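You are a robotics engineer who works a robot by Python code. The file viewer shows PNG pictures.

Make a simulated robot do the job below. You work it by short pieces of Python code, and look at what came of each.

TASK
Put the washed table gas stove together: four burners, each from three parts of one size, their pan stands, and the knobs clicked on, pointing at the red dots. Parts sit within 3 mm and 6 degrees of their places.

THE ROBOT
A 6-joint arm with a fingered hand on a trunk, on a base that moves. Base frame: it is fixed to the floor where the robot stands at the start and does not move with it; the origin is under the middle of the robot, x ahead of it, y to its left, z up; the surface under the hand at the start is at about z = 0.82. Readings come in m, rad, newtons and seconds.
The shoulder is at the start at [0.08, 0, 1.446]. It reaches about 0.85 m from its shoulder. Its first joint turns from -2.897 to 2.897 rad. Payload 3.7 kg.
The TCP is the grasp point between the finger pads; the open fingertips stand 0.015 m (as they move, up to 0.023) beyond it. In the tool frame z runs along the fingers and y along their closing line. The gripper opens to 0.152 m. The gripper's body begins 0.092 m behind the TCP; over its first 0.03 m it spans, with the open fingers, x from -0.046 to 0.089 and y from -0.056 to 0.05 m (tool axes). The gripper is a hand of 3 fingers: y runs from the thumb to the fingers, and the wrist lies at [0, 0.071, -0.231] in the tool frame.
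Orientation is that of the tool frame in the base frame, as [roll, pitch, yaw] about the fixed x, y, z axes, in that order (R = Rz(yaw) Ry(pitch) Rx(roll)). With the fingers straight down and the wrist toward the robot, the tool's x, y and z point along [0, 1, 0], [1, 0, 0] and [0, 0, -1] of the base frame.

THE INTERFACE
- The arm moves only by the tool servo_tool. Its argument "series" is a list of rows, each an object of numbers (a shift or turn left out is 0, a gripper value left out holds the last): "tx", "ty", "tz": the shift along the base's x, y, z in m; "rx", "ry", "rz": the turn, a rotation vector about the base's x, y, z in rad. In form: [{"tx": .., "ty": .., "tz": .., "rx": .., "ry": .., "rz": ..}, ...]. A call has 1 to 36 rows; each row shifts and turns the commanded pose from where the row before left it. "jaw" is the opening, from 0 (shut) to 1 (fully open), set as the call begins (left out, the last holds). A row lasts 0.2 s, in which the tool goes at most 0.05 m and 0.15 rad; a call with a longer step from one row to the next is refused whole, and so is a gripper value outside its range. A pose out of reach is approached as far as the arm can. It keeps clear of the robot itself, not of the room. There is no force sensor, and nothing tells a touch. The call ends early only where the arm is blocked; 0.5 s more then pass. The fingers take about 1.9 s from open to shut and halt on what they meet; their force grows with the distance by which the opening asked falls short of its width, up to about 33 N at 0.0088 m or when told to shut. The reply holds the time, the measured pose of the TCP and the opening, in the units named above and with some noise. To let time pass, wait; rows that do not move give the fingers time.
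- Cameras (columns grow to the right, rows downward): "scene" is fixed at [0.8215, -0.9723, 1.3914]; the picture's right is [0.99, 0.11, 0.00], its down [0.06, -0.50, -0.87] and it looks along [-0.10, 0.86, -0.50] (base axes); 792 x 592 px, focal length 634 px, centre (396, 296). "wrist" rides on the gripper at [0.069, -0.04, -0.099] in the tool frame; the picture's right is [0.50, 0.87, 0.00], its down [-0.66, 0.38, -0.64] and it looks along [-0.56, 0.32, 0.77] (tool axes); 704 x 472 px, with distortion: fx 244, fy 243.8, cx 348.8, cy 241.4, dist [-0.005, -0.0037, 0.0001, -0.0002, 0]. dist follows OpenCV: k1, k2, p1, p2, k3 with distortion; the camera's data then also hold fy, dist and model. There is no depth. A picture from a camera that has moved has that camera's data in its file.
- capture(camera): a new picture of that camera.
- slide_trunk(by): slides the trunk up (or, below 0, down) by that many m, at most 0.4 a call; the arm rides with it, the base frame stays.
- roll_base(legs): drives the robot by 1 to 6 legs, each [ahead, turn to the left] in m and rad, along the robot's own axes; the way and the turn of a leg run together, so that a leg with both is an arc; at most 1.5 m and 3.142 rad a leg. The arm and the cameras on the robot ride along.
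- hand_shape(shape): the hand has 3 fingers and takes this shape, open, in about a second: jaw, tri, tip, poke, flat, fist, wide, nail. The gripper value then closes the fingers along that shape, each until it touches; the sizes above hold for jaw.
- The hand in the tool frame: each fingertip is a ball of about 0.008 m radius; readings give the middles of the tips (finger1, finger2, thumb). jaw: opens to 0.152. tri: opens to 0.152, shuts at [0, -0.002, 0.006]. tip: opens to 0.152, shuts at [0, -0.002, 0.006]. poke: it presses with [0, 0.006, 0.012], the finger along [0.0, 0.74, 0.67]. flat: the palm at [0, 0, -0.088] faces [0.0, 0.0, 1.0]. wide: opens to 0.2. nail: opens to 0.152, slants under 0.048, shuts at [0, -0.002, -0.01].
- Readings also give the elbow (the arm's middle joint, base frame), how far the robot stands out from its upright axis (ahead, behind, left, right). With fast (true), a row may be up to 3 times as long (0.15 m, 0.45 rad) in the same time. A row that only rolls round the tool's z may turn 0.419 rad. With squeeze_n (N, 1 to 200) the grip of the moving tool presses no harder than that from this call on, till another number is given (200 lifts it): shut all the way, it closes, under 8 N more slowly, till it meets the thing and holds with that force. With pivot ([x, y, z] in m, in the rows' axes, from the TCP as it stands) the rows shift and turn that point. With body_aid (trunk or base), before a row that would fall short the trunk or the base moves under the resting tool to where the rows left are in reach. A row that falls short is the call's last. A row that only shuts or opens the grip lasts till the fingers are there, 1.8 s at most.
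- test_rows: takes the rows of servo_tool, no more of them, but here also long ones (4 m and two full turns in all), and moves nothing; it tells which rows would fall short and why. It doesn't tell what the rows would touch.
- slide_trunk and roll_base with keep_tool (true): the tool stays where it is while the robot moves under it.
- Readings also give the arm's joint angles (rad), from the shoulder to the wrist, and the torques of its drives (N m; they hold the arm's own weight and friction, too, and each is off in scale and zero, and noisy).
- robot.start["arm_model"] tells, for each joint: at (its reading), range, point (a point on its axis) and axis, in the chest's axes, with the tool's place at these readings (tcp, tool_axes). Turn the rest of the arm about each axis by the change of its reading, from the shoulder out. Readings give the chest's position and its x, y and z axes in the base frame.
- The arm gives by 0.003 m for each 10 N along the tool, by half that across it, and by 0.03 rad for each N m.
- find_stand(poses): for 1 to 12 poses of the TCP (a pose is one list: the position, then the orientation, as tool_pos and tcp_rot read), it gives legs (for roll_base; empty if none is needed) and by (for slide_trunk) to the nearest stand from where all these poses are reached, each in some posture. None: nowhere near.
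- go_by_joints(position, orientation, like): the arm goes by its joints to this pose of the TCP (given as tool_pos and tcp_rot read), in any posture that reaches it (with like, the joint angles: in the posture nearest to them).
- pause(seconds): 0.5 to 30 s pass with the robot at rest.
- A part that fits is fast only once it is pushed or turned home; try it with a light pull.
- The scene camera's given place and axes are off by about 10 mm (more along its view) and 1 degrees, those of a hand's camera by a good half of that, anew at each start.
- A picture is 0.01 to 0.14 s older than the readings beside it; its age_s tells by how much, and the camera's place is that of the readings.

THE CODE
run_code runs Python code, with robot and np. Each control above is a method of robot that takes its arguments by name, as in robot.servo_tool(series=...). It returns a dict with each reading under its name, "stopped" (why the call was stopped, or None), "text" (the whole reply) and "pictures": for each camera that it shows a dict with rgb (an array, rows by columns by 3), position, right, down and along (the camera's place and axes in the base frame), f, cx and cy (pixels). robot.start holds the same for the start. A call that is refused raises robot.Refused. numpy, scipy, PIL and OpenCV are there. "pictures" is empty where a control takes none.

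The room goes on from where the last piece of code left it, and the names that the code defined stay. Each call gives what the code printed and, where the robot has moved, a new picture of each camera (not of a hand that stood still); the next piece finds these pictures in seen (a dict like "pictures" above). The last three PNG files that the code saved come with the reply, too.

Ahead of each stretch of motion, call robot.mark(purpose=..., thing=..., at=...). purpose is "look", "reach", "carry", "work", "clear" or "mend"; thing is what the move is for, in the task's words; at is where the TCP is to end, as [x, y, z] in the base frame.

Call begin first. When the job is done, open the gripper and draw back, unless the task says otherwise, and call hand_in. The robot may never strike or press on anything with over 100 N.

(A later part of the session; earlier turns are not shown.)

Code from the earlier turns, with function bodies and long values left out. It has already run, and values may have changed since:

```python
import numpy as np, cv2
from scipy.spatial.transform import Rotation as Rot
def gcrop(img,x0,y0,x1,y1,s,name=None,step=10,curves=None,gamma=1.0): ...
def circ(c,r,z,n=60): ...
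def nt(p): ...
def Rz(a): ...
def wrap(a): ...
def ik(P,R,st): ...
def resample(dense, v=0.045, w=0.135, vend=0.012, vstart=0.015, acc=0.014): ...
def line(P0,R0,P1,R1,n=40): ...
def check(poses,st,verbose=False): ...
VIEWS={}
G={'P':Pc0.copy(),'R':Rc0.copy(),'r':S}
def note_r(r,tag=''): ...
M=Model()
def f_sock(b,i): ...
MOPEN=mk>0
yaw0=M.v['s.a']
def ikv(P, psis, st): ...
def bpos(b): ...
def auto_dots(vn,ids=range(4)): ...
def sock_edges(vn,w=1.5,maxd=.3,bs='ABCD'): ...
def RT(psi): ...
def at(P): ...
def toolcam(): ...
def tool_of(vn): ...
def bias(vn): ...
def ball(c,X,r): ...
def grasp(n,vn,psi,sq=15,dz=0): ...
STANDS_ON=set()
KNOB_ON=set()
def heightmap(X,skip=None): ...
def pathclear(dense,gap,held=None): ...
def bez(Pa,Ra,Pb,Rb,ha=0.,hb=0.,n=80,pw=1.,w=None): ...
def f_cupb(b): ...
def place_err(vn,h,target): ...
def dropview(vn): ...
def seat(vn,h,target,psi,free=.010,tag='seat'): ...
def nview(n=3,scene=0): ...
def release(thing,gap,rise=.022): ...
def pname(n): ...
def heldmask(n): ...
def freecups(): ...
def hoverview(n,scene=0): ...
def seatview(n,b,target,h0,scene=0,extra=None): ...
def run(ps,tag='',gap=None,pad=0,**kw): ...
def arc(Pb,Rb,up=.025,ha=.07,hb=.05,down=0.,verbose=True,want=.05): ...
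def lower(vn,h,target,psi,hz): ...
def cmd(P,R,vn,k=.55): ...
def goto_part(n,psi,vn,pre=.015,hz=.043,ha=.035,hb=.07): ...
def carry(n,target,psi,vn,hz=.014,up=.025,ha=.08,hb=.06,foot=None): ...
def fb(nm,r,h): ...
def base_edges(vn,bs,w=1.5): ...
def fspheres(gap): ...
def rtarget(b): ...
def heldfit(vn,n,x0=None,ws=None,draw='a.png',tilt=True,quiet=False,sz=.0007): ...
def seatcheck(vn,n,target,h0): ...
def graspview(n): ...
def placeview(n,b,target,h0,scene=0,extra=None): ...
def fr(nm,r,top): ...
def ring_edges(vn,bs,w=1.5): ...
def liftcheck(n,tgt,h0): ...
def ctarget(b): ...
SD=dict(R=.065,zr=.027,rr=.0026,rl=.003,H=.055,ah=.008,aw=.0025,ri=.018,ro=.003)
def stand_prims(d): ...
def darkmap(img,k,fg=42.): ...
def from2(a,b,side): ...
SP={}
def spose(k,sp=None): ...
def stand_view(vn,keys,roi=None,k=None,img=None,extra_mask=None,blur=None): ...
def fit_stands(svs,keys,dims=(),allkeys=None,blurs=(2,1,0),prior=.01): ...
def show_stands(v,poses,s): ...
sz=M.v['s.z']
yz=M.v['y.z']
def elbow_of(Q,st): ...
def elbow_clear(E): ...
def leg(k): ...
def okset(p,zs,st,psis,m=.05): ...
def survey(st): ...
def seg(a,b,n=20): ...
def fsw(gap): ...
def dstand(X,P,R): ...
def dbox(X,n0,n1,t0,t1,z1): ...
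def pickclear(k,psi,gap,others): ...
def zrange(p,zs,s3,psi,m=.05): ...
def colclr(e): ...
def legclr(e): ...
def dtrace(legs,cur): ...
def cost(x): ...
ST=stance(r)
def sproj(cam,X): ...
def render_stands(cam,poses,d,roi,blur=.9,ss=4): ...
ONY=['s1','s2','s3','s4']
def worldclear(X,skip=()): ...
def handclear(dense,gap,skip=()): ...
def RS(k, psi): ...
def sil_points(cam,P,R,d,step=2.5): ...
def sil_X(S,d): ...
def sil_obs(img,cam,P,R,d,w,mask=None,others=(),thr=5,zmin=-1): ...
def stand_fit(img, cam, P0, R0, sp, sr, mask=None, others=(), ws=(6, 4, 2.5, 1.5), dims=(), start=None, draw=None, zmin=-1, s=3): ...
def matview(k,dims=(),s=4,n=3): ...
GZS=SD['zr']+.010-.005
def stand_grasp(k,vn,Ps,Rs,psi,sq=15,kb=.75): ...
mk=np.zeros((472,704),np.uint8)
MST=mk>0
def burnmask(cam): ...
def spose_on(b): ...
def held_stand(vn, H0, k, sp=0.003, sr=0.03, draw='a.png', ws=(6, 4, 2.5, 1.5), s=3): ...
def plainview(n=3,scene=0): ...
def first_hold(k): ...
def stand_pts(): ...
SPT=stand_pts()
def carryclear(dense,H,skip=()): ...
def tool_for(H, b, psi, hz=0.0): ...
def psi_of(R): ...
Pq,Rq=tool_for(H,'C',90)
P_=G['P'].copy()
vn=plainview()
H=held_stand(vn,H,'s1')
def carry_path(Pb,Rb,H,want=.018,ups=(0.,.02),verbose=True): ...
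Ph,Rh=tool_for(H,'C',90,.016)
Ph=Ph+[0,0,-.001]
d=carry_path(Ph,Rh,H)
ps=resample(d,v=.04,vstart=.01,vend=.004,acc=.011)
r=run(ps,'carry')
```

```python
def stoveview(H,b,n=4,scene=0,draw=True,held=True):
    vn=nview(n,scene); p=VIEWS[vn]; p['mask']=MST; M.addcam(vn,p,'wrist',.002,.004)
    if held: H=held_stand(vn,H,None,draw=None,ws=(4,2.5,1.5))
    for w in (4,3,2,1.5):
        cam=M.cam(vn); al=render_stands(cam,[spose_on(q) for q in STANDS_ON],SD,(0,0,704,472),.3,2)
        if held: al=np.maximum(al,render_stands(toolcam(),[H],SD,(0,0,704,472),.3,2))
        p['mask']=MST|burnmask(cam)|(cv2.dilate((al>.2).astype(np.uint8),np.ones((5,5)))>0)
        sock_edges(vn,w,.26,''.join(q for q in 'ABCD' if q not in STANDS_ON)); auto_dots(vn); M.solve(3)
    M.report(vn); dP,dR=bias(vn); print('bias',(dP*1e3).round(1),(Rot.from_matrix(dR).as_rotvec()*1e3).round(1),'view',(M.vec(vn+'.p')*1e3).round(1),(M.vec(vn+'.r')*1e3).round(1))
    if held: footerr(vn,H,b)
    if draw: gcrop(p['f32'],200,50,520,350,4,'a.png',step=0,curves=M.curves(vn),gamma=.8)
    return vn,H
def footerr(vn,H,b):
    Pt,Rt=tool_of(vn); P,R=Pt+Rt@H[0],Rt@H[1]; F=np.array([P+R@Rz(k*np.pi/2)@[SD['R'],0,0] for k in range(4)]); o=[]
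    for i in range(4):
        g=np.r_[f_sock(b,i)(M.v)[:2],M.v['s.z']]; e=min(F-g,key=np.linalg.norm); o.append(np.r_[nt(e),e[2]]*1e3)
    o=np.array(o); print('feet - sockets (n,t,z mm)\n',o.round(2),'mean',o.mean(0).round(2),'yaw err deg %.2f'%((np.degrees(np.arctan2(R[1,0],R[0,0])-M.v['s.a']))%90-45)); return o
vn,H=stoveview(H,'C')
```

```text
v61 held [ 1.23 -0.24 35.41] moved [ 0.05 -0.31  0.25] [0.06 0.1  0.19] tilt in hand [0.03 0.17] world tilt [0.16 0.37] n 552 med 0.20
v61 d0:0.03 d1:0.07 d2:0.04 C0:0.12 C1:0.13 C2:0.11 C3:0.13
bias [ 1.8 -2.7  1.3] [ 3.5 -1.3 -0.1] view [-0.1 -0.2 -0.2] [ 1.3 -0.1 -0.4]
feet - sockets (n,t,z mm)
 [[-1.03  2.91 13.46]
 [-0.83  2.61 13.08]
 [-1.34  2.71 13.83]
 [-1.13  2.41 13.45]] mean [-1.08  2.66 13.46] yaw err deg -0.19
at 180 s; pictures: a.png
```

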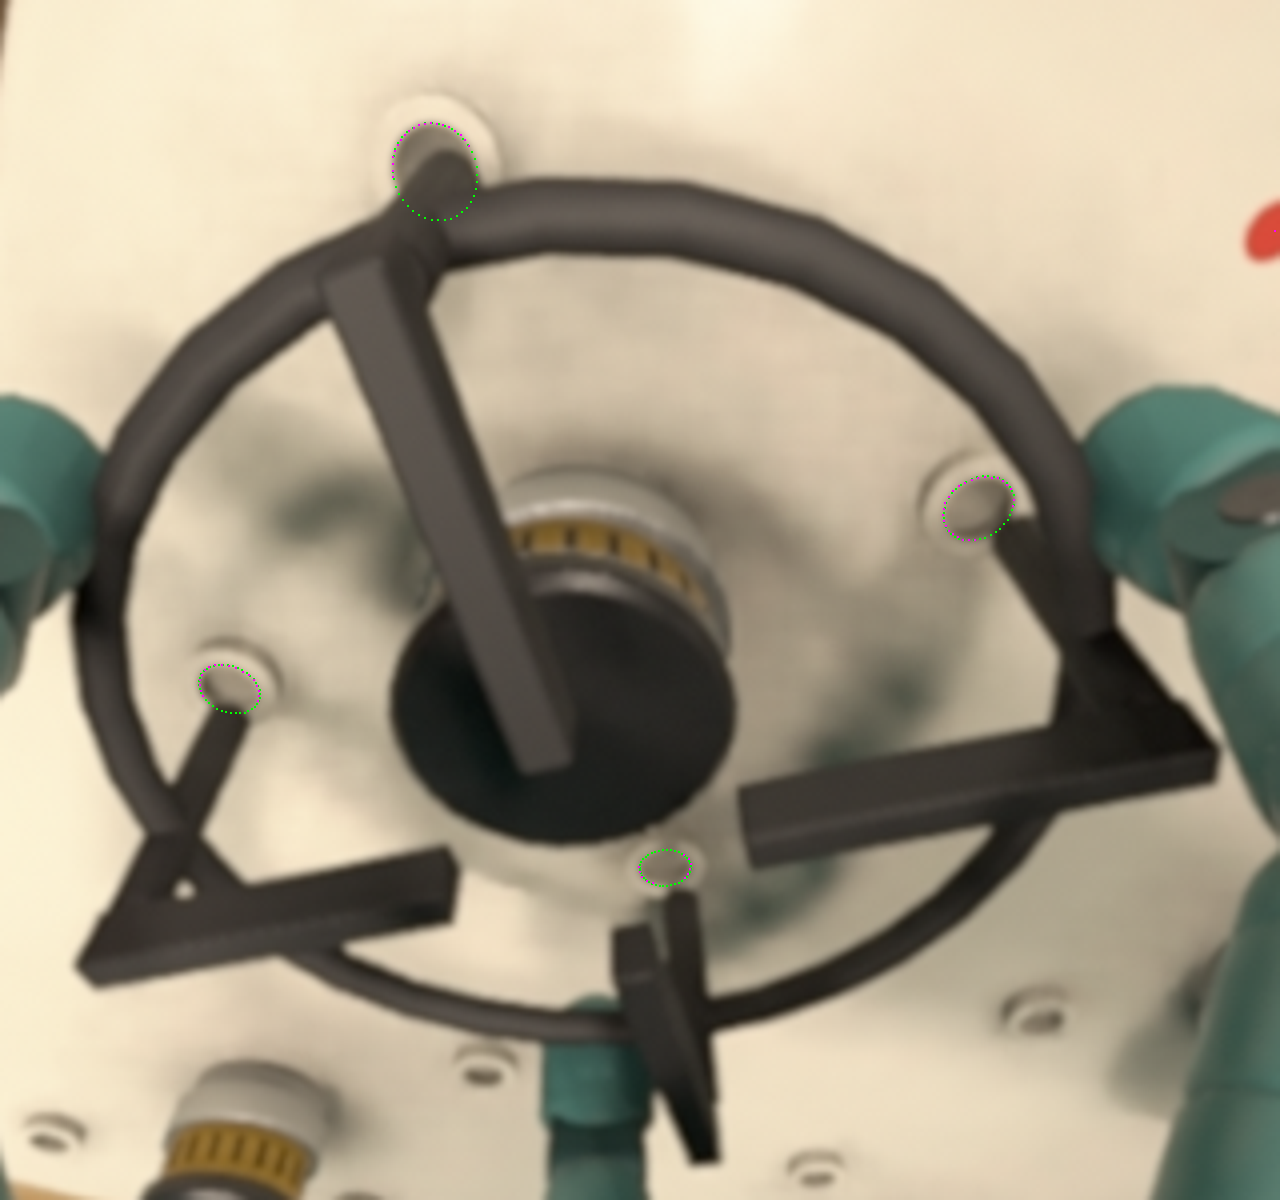

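```python
def stand_lower(vn,H,b,psi,hz,k=1.,tag='lower',via=None):
    P,R=tool_for(H,b,psi,hz); dP,dR=bias(vn); Pg,Rg=P+dP,dR@R
    Pg[:2]=G['P'][:2]+k*(Pg[:2]-G['P'][:2]); drop=G['P'][2]-Pg[2]
    if via is None: dense=bez(G['P'],G['R'],Pg,Rg,0,.4*max(drop,1e-4))
    else: Pm=Pg+[0,0,via-hz]; dense=line(G['P'],G['R'],Pm,Rg,10)+line(Pm,Rg,Pg,Rg,10)[1:]
    ps=resample(dense,v=.006,vend=.002,vstart=.004,acc=.002); print('move',((Pg-G['P'])*1e3).round(2),(Rot.from_matrix(Rg@G['R'].T).as_rotvec()*1e3).round(1),len(ps))
    return run(ps,tag)
r=stand_lower(vn,H,'C',90,.0075,k=.85)
vn,H=stoveview(H,'C')
```

```text
move [ 1.46 -2.04 -5.94] [ 5.1 -2.8  3.3] 2
lower t 180.9 stopped None nt [ 0.6148 -0.3075] z 0.9222 err mm [-2.2  1.3 -0.4] rot mrad [-4.3  2.7 -3.1] gap 0.1307 chest z 1.4452
v62 held [ 1.37 -0.35 35.5 ] moved [ 0.14 -0.1   0.09] [0.1  0.15 0.  ] tilt in hand [-0.12  0.27] world tilt [0.24 0.08] n 548 med 0.20
v62 d0:0.03 d1:0.04 d2:0.03 C0:0.12 C2:0.10 C3:0.10
bias [ 1.1 -1.9 -0.5] [ 2.7 -4.6  2.8] view [0.1 0.2 0.5] [-0.3  0.9  1.3]
feet - sockets (n,t,z mm)
 [[ 0.1  -0.33  9.45]
 [ 0.3  -0.59  8.95]
 [-0.16 -0.53  9.45]
 [ 0.04 -0.8   8.96]] mean [ 0.07 -0.56  9.2 ] yaw err deg -0.16
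at 181 s; pictures: scene, wrist, a.png
```

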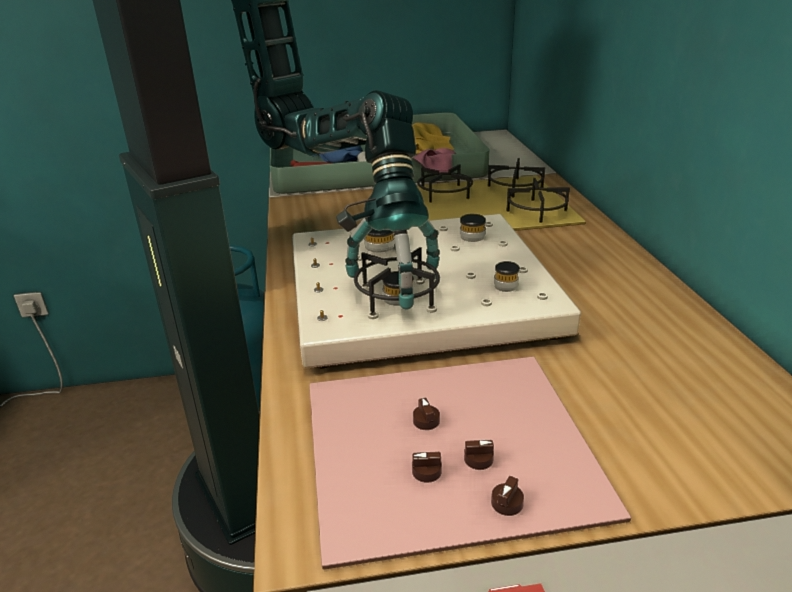

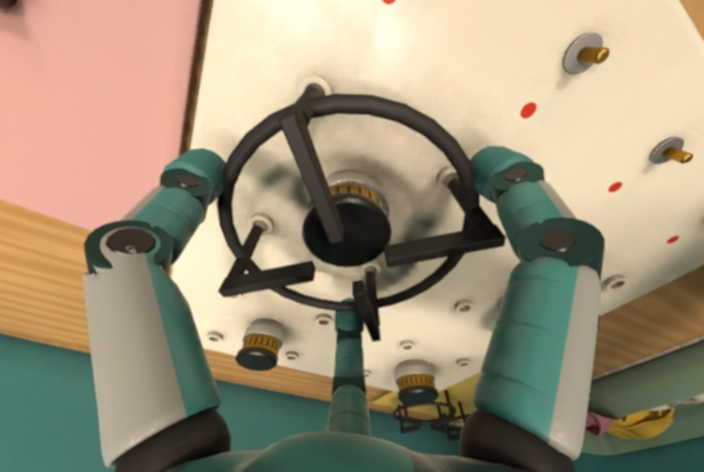

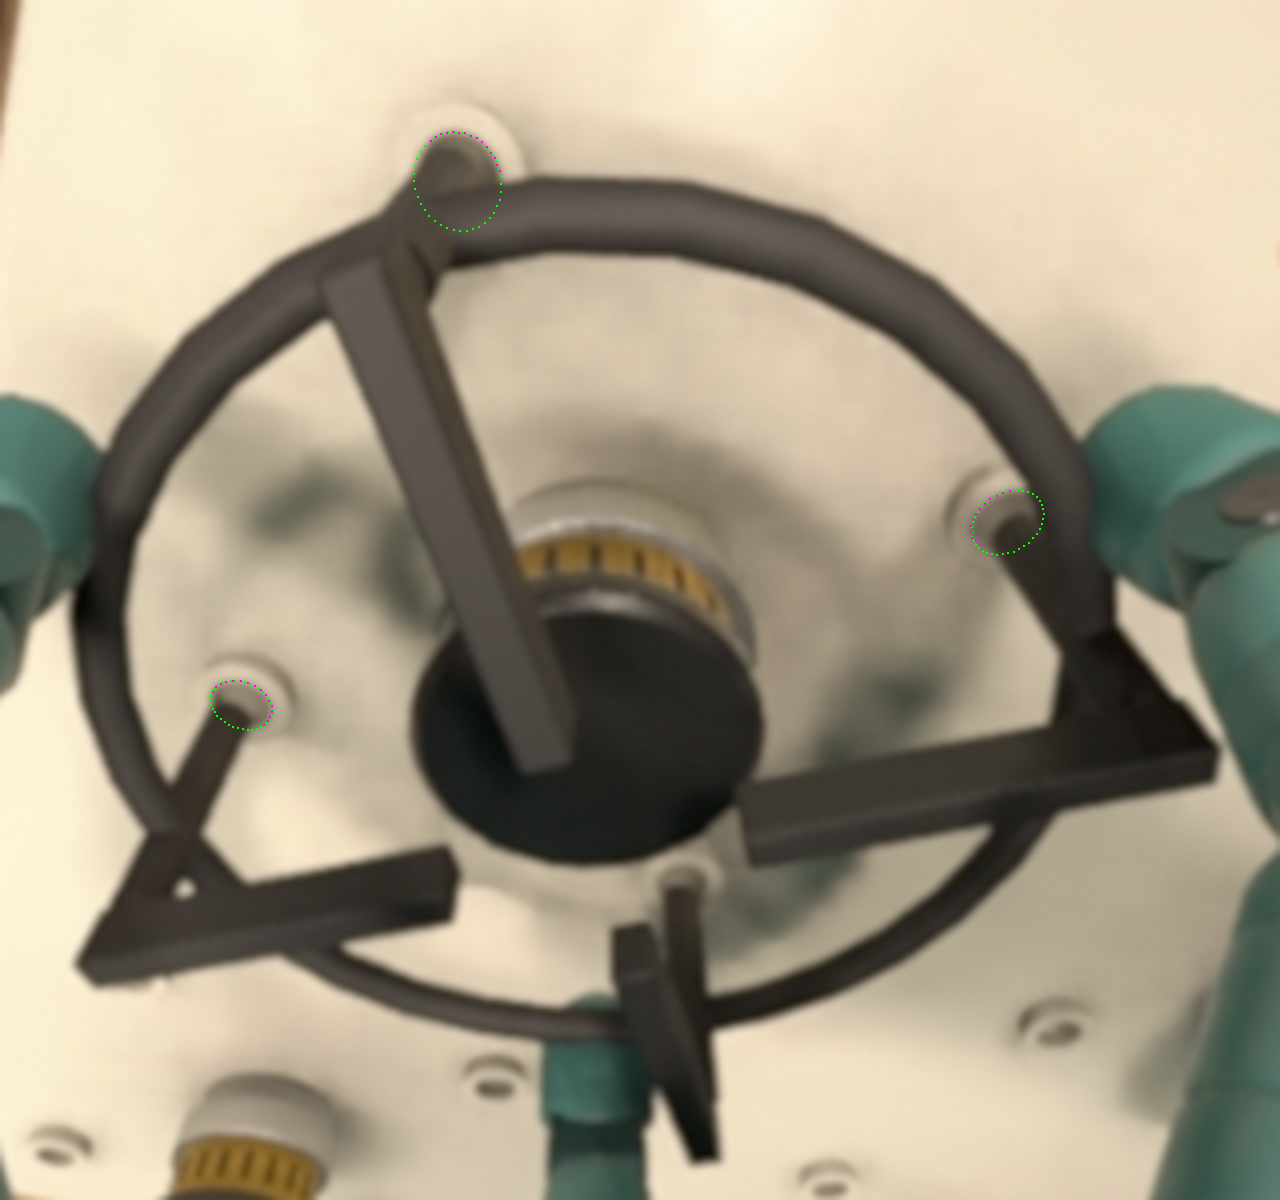

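```python
r=stand_lower(vn,H,'C',90,.0003,k=.7,tag='seat',via=.006)
vn,H=stoveview(H,'C',scene=3)
gcrop(VIEWS[vn]['scene']['f32'],335,235,455,330,8,'b.png',step=0,gamma=.8)
```

```text
move [-0.29  0.32 -8.88] [ 1.6 -5.1  2.9] 3
seat t 182.0 stopped None nt [ 0.6152 -0.3076] z 0.9119 err mm [-1.5  1.  -1.8] rot mrad [-2.9  1.5 -0.9] gap 0.1308 chest z 1.4452
v63 held [ 1.39 -0.29 35.3 ] moved [ 0.02  0.05 -0.2 ] [ 0.01  0.14 -0.03] tilt in hand [-0.26  0.28] world tilt [0.09 0.  ] n 528 med 0.19
v63 d0:0.01 d1:0.08 d2:0.07 D2:0.26
bias [ 1.6 -1.2 -0.6] [ 1.8 -1.4  3.4] view [ 0.5  0.6 -0. ] [-0.1 -2.5  0.3]
feet - sockets (n,t,z mm)
 [[-0.59 -0.56  0.58]
 [-0.39 -0.57  0.66]
 [-0.6  -0.77  0.62]
 [-0.4  -0.77  0.69]] mean [-0.49 -0.67  0.64] yaw err deg -0.00
at 182 s; pictures: scene, wrist, a.png, b.png
```

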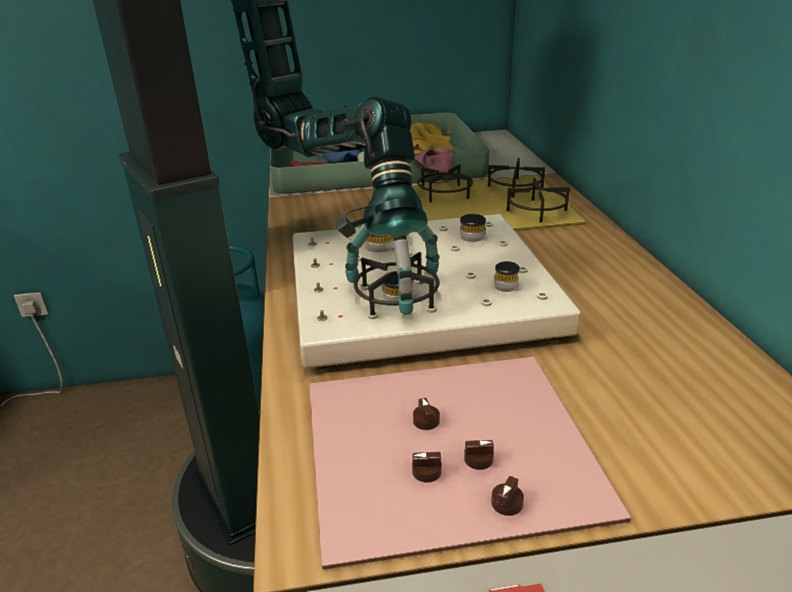

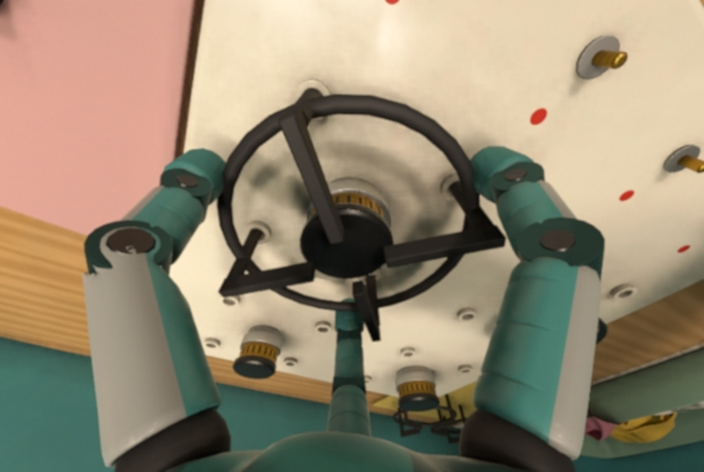

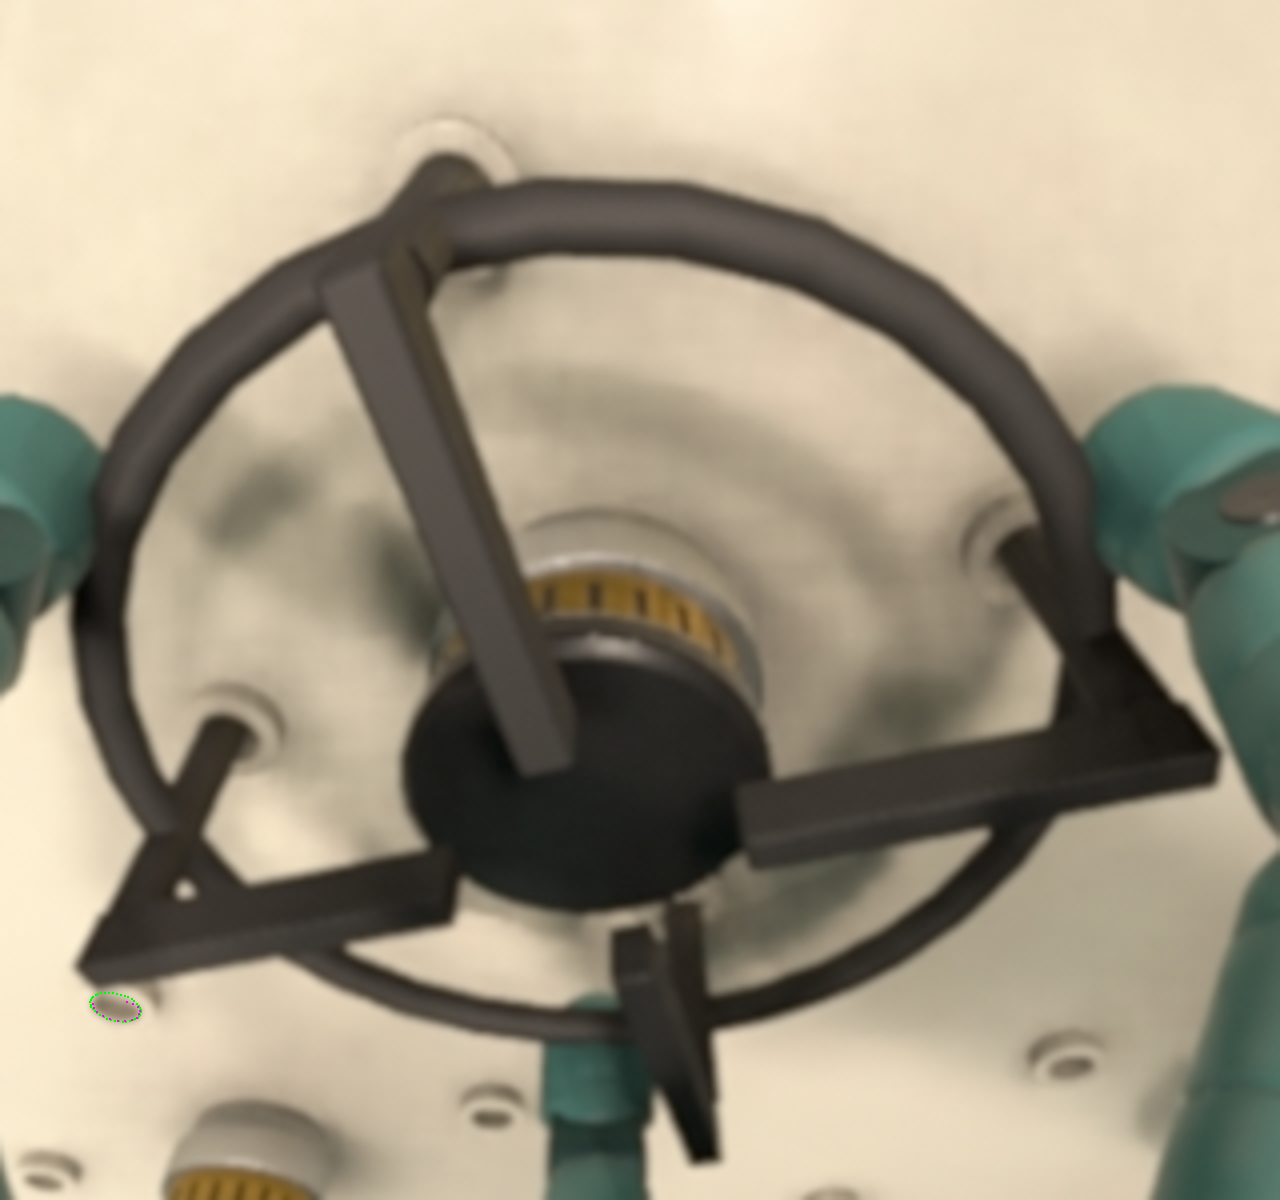

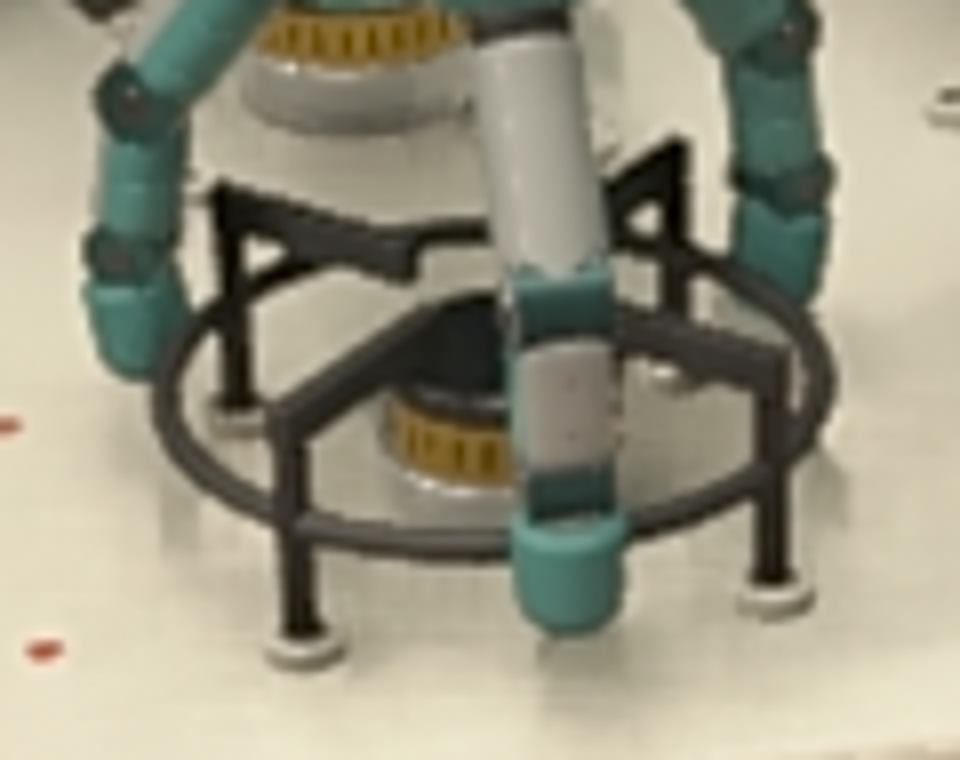

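```python
def stand_release(b,rise=.052):
    Pu=G['P']+[0,0,rise]; robot.mark(purpose='clear',thing='pan stand',at=at(Pu))
    ps=[(G['P'].copy(),G['R'].copy())]*3+[(G['P']+[0,0,rise*f],G['R'].copy()) for f in (.08,.3,.65,1.)]
    print(check(ps,ST)); r=run(ps,'release',gap=.152); print(r['fingertips'])
    if b not in STANDS_ON: (STANDS_ON.add if isinstance(STANDS_ON,set) else STANDS_ON.append)(b)
    return r
print(type(STANDS_ON),type(KNOB_ON))
r=stand_release('C')
def placedview(b,s=3):
    vn=nview(3,0); p=VIEWS[vn]; p['mask']=MST; M.addcam(vn,p,'wrist',.002,.004); mo=cv2.dilate(MOPEN.astype(np.uint8),np.ones((5,5)))>0
    for w in (4,3,2,1.5):
        cam=M.cam(vn); al=render_stands(cam,[spose_on(q) for q in STANDS_ON],SD,(0,0,704,472),.3,2)
        p['mask']=mo|burnmask(cam)|(cv2.dilate((al>.2).astype(np.uint8),np.ones((5,5)))>0)
        sock_edges(vn,w,.3,''.join(q for q in 'ABCD' if q not in STANDS_ON)); auto_dots(vn); M.solve(3)
    M.report(vn); cam=M.cam(vn); P0,R0=spose_on(b)
    P,R,inf=stand_fit(p['f32'],cam,P0,R0,.004,.04,mo|burnmask(cam),[spose_on(q) for q in STANDS_ON if q!=b],draw='a.png',s=s,zmin=.006)
    print('stand on',b,'off (n,t,z)',(np.r_[nt(P-P0),(P-P0)[2]]*1e3).round(1),'rot deg',np.degrees(Rot.from_matrix(R@R0.T).as_rotvec()).round(2),'med %.2f'%inf['med'],'view',(M.vec(vn+'.p')*1e3).round(1)); return vn
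vn=placedview('C')
for z in (1.36,1.34,1.32,1.30,1.28,1.26):
    st_=(*ST[:3],z)
    print(z,'s2',[np.min([ikv(np.r_[SP['s2'][:2],yz+h],np.radians([a])+yaw0,st_)[0] for h in (GZS,.088)]).round(3) for a in (98,116,122,128,146)],'s4',[np.min([ikv(np.r_[SP['s4'][:2],yz+h],np.radians([a])+yaw0,st_)[0] for h in (GZS,.088)]).round(3) for a in (147,165,171,177)])
```

```text
<class 'set'> <class 'set'>
(np.float64(0.39), np.float64(0.431))
release t 184.9 stopped None nt [ 0.6115 -0.3079] z 0.9650 err mm [-4.9 -0.4 -0.7] rot mrad [-3.8  1.2 -1. ] gap 0.1514 chest z 1.4452
[[0.0729, 0.0418, 0.0061], [-0.073, 0.0419, 0.0071], [0.0006, -0.0845, 0.0065]]
v64 d0:0.05 d2:0.03 A3:0.37 D0:0.49 D2:0.37
stand on C off (n,t,z) [-0.5 -0.9  0.2] rot deg [-0.1   0.06  0.  ] med 0.16 view [-0.8  0.  -0.1]
1.36 s2 [np.float64(-0.325), np.float64(-0.125), np.float64(-0.06), np.float64(0.002), np.float64(0.17)] s4 [np.float64(-0.346), np.float64(-0.188), np.float64(-0.145), np.float64(-0.109)]
1.34 s2 [np.float64(-0.243), np.float64(-0.04), np.float64(0.025), np.float64(0.089), np.float64(0.259)] s4 [np.float64(-0.265), np.float64(-0.104), np.float64(-0.061), np.float64(-0.024)]
1.32 s2 [np.float64(-0.166), np.float64(0.039), np.float64(0.105), np.float64(0.17), np.float64(0.342)] s4 [np.float64(-0.188), np.float64(-0.026), np.float64(0.018), np.float64(0.055)]
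1.3 s2 [np.float64(-0.095), np.float64(0.112), np.float64(0.18), np.float64(0.245), np.float64(0.419)] s4 [np.float64(-0.117), np.float64(0.047), np.float64(0.091), np.float64(0.129)]
1.28 s2 [np.float64(-0.03), np.float64(0.18), np.float64(0.248), np.float64(0.314), np.float64(0.491)] s4 [np.float64(-0.052), np.float64(0.114), np.float64(0.158), np.float64(0.196)]
1.26 s2 [np.float64(0.029), np.float64(0.241), np.float64(0.31), np.float64(0.361), np.float64(0.465)] s4 [np.float64(0.007), np.float64(0.175), np.float64(0.22), np.float64(0.258)]
at 185 s; pictures: scene, wrist, a.png
```

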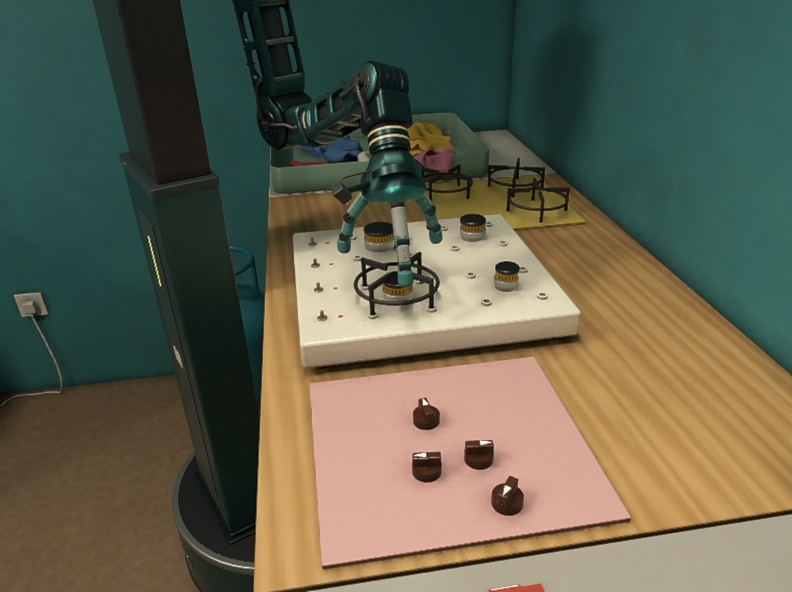

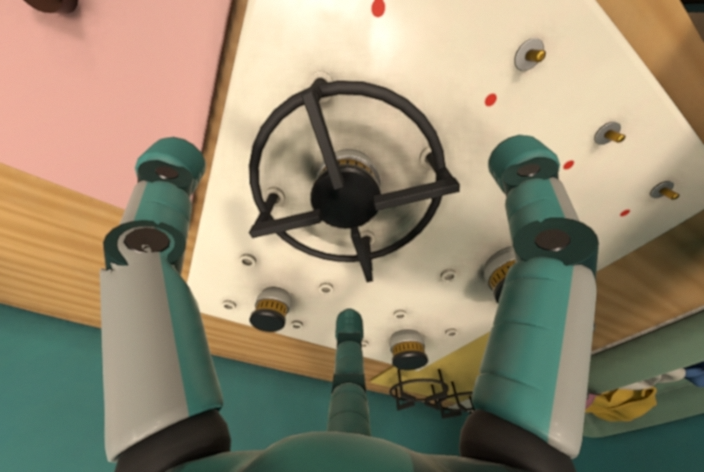

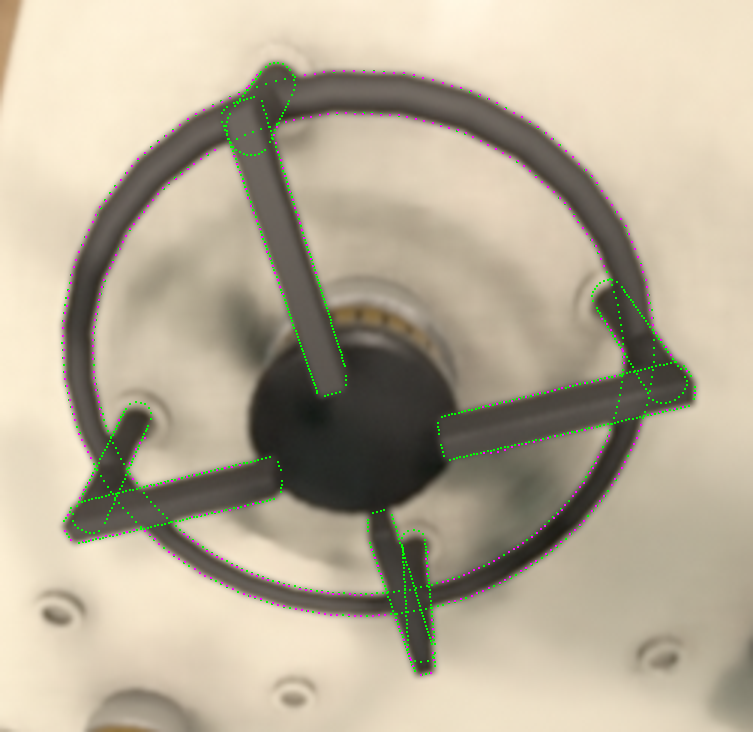

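```python
def slide(by,tag='trunk',**kw):
    global ST
    z0=G['r']['chest position'][2]; r=robot.slide_trunk(by=float(round(by,4)),**kw); dz=r['chest position'][2]-z0
    if not kw.get('keep_tool'): G['P']=G['P']+[0,0,dz]
    ST=(*ST[:3],r['chest position'][2]); note_r(r,tag); print('trunk moved %.4f'%dz)
    if r['stopped']: print(r['text']); raise RuntimeError('trunk stopped')
    return r
psi=RS('s2',121)-1.5; DZ=.135
Ph=np.r_[SP['s2'][:2],yz+.09+DZ]; Rh=RT(psi)
d=arc(Ph,Rh,up=0,ha=.03,hb=0); cl=handclear(d[::4],.152); print(psi,(cl*1e3).round()); assert cl.min()>.012
ps=resample(d,vend=.012); print(len(ps),check(ps,ST),pickclear('s2',psi,.152,ONY))
robot.mark(purpose='reach',thing='pan stand',at=at(np.r_[SP['s2'][:2],yz+GZS]))
r=run(ps,'over')
r=slide(-DZ)
vn,Ps,Rs,inf=matview('s2')
```

```text
margin 0.182 D 0.57 pw 1.0 bulge 0
120.92483491415511 [ 22.  23.  24.  26.  31.  34.  49.  73.  67.  71.  76.  89.  91.  94. 104. 121. 139. 118.  96.  77.]
15 (np.float64(0.182), np.float64(0.575)) {'s4': 12}
over t 188.5 stopped None nt [1.0047 0.1055] z 1.0526 err mm [-1.2  1.4  1.5] rot mrad [-1.7 -1.9 -4. ] gap 0.1514 chest z 1.4452
trunk t 190.7 stopped None nt [1.0066 0.1037] z 0.9183 err mm [1.2 0.2 2.3] rot mrad [-1.7 -1.9 -4. ] gap 0.1514 chest z 1.3101
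trunk moved -0.1351
v65 n 556 med 0.12 shift [ 0.6 -0.2  1.2] rot deg [-0.13 -0.03  0.03] sd [0.07 0.08 0.11 1.92 1.66 1.22] {}
stand - tool [ -0.1  -0.1 -92.2] bias [-0.7  0.1 -3.4] [4.2 2.4 5.1]
at 191 s; pictures: scene, wrist, a.png
```

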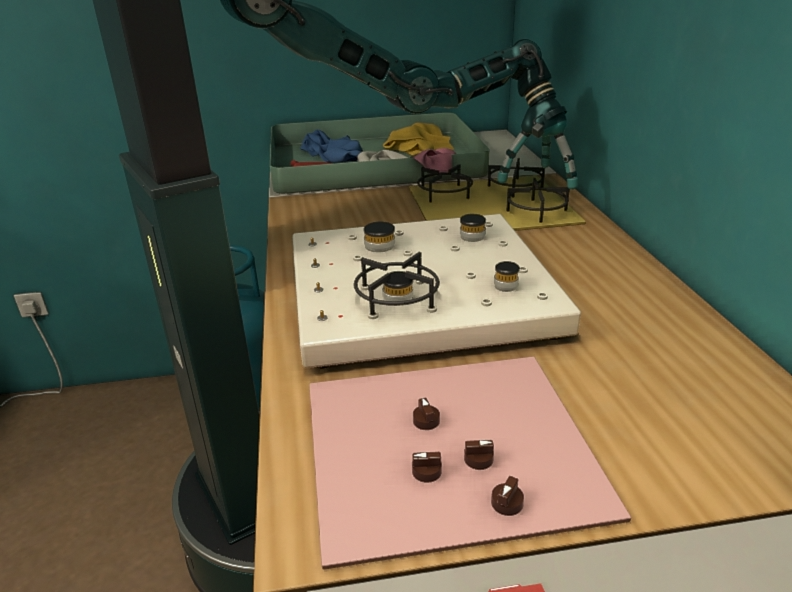

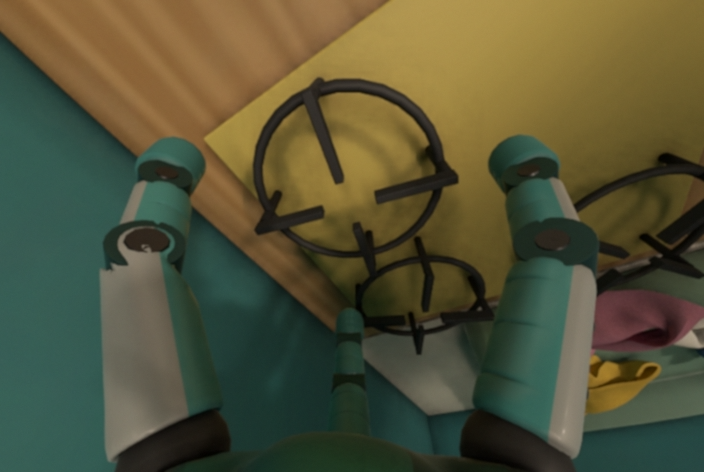

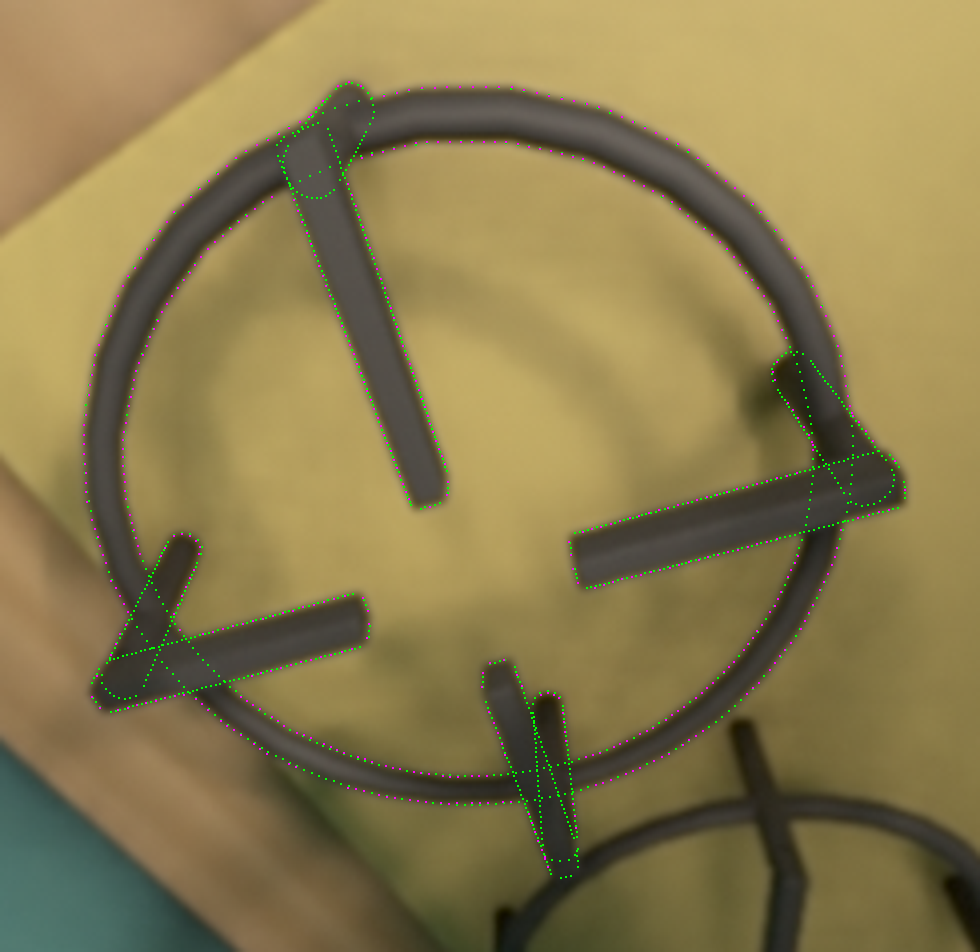

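```python
r=stand_grasp('s2',vn,Ps,Rs,psi)
vn,H=first_hold('s2')
Pq,Rq=tool_for(H,'D',90); print(nt(Pq),Pq[2],psi_of(Rq))
```

```text
clear [26. 25. 24. 24. 23. 22. 22. 21. 20. 20. 19. 18. 17. 17. 16. 15. 15. 14. 13. 13. 12. 12.  6.  6.]
5 (np.float64(0.46), np.float64(0.593))
down t 192.1 stopped None nt [1.0027 0.1056] z 0.8590 err mm [-3.1  1.   0.8] rot mrad [-7.1 -7.3  0.9] gap 0.1514 chest z 1.3101
shut t 193.6 stopped None nt [1.0024 0.1054] z 0.8585 err mm [-3.4  0.7  0.3] rot mrad [-5.8 -5.8  0.9] gap 0.1313 chest z 1.3101
[[0.0613, 0.0351, 0.0069], [-0.0633, 0.0367, 0.0073], [0.0004, -0.0745, 0.0069]]
v66 held [-1.1  -1.59 32.14] moved [-1.1  -1.59 -1.63] [0.07 0.11 0.01] tilt in hand [-0.09 -0.11] world tilt [0.02 0.13] n 610 med 0.17
[ 0.7929 -0.3048] 0.9105338954498929 88.87420182817391
at 194 s; pictures: scene, wrist, a.png
```

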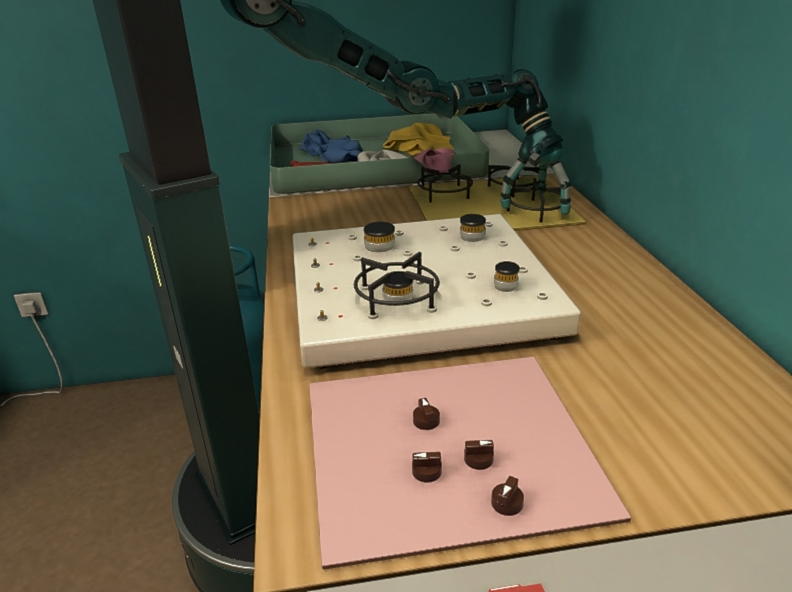

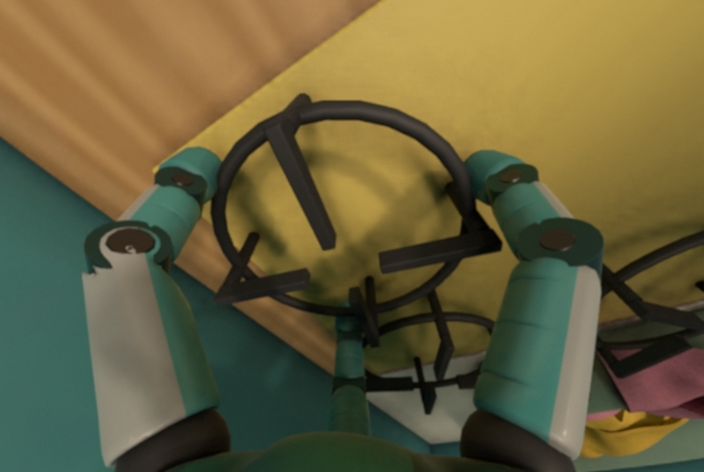

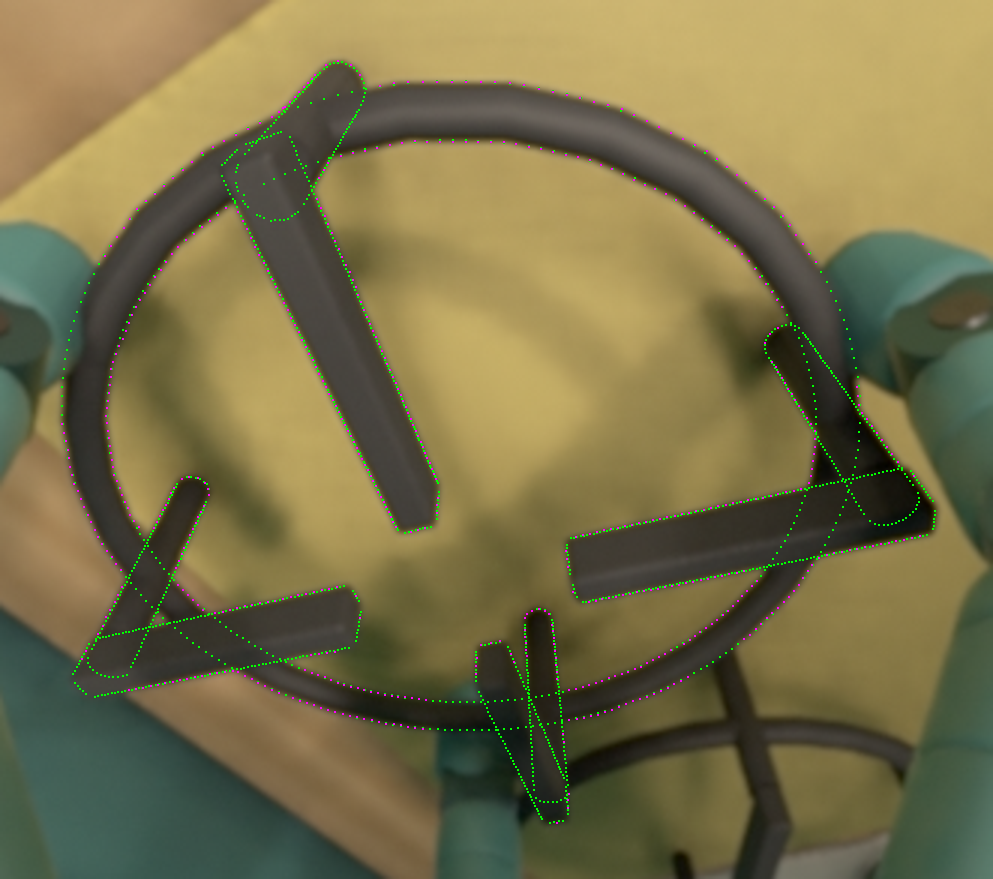

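```python
robot.mark(purpose='carry',thing='pan stand',at=at(Pq))
r=slide(.11); ONY.remove('s2')
vn=plainview(); H0=H; H=held_stand(vn,H,'s2',draw=None); assert np.linalg.norm(H[0]-H0[0])<.0015
def carry_path(Pb,Rb,H,want=.018,ups=(0.,),verbose=True):
    Pa,Ra=G['P'],G['R']; z=np.array([0,0,1.]); res=[]
    for up in ups:
      for ha in (0,.03,.06,.09,.12,.15):
        for hb in (.03,.06,.09,.12):
            for down in (0,.015):
                d=(line(Pa,Ra,Pa+z*up,Ra,8)[:-1] if up else [])+bez(Pa+z*up,Ra,Pb+z*down,Rb,ha,hb)+(line(Pb+z*down,Rb,Pb,Rb,8)[1:] if down else [])
                pp=np.array([q for q,_ in d]); ln=np.linalg.norm(np.diff(pp,axis=0),axis=1).sum(); res.append((ln,d,(up,ha,hb,down)))
    res.sort(key=lambda q:q[0]); c0,c1=carryclear([(Pa,Ra),(Pb,Rb)],H)
    for ln,d,par in res:
        dd=d[::3]+d[-1:]; cl=carryclear(dd,H); s0=np.array([np.linalg.norm(q-Pa) for q,_ in dd]); s1=np.array([np.linalg.norm(q-Pb) for q,_ in dd])
        need=np.minimum(want,np.minimum(c0-.002+.15*s0,c1-.002+.2*s1))
        if (cl>=need).all():
            m_=check(dd,ST)
            if verbose: print('len %.3f'%ln,par,'top %.3f'%max(q[2] for q,_ in d),m_,(cl*1e3).round()[::2])
            if m_[0]>.02: return d
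    raise RuntimeError('no path')
def stand_carry(H,b,psi,hz=.015):
    Ph,Rh=tool_for(H,b,psi,hz); d=carry_path(Ph,Rh,H)
    ps=resample(d,v=.04,vstart=.012,vend=.004,acc=.011); ec=min(elbow_clear(elbow_of(ik(p_,R_,ST)[0][0],ST)) for p_,R_ in ps); print(len(ps),check(ps,ST),'elbow',ec); assert ec>.03
    r=run(ps,'carry'); print(r['fingertips']); return r
r=stand_carry(H,'D',90)
vn,H=stoveview(H,'D')
```

```text
trunk t 195.5 stopped None nt [1.0048 0.1042] z 0.9668 err mm [-0.7  0.3 -0.4] rot mrad [-7.3 -4.4  0.9] gap 0.1299 chest z 1.4191
trunk moved 0.1090
v67 held [-1.07 -1.55 32.14] moved [0.02 0.05 0.  ] [-0.09  0.15 -0.04] tilt in hand [-0.24 -0.2 ] world tilt [0.29 0.24] n 524 med 0.21
len 0.497 (0.0, 0.03, 0.12, 0) top 1.003 (np.float64(0.279), np.float64(0.593)) [44. 48. 58. 73. 90. 84. 73. 54. 50. 47. 35. 21. 21. 14.]
15 (np.float64(0.279), np.float64(0.583)) elbow 0.11802737870678337
carry t 199.0 stopped None nt [ 0.7898 -0.302 ] z 0.9252 err mm [-3.7  1.8 -0.3] rot mrad [-2.2  3.7  3.1] gap 0.1299 chest z 1.4191
[[0.0605, 0.035, 0.0075], [-0.0633, 0.0367, 0.0073], [0.0, -0.0756, 0.0068]]
v68 held [-1.47 -1.68 32.19] moved [-0.4  -0.13  0.04] [-0.25 -0.11 -0.06] tilt in hand [-0.13 -0.45] world tilt [ 0.33 -0.16] n 582 med 0.19
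v68 A3:0.23 D0:0.13 D1:0.24 D2:0.11 D3:0.08
bias [ 2.6 -3.2 -0.1] [ 2.4 -4.3 -2.3] view [ 0.2 -0.9 -0.8] [-0.6 -2.  -1. ]
feet - sockets (n,t,z mm)
 [[-1.5   3.61 15.37]
 [-1.29  3.92 15.11]
 [-1.19  3.4  15.07]
 [-0.98  3.71 14.81]] mean [-1.24  3.66 15.09] yaw err deg 0.19
at 199 s; pictures: scene, wrist, a.png
```

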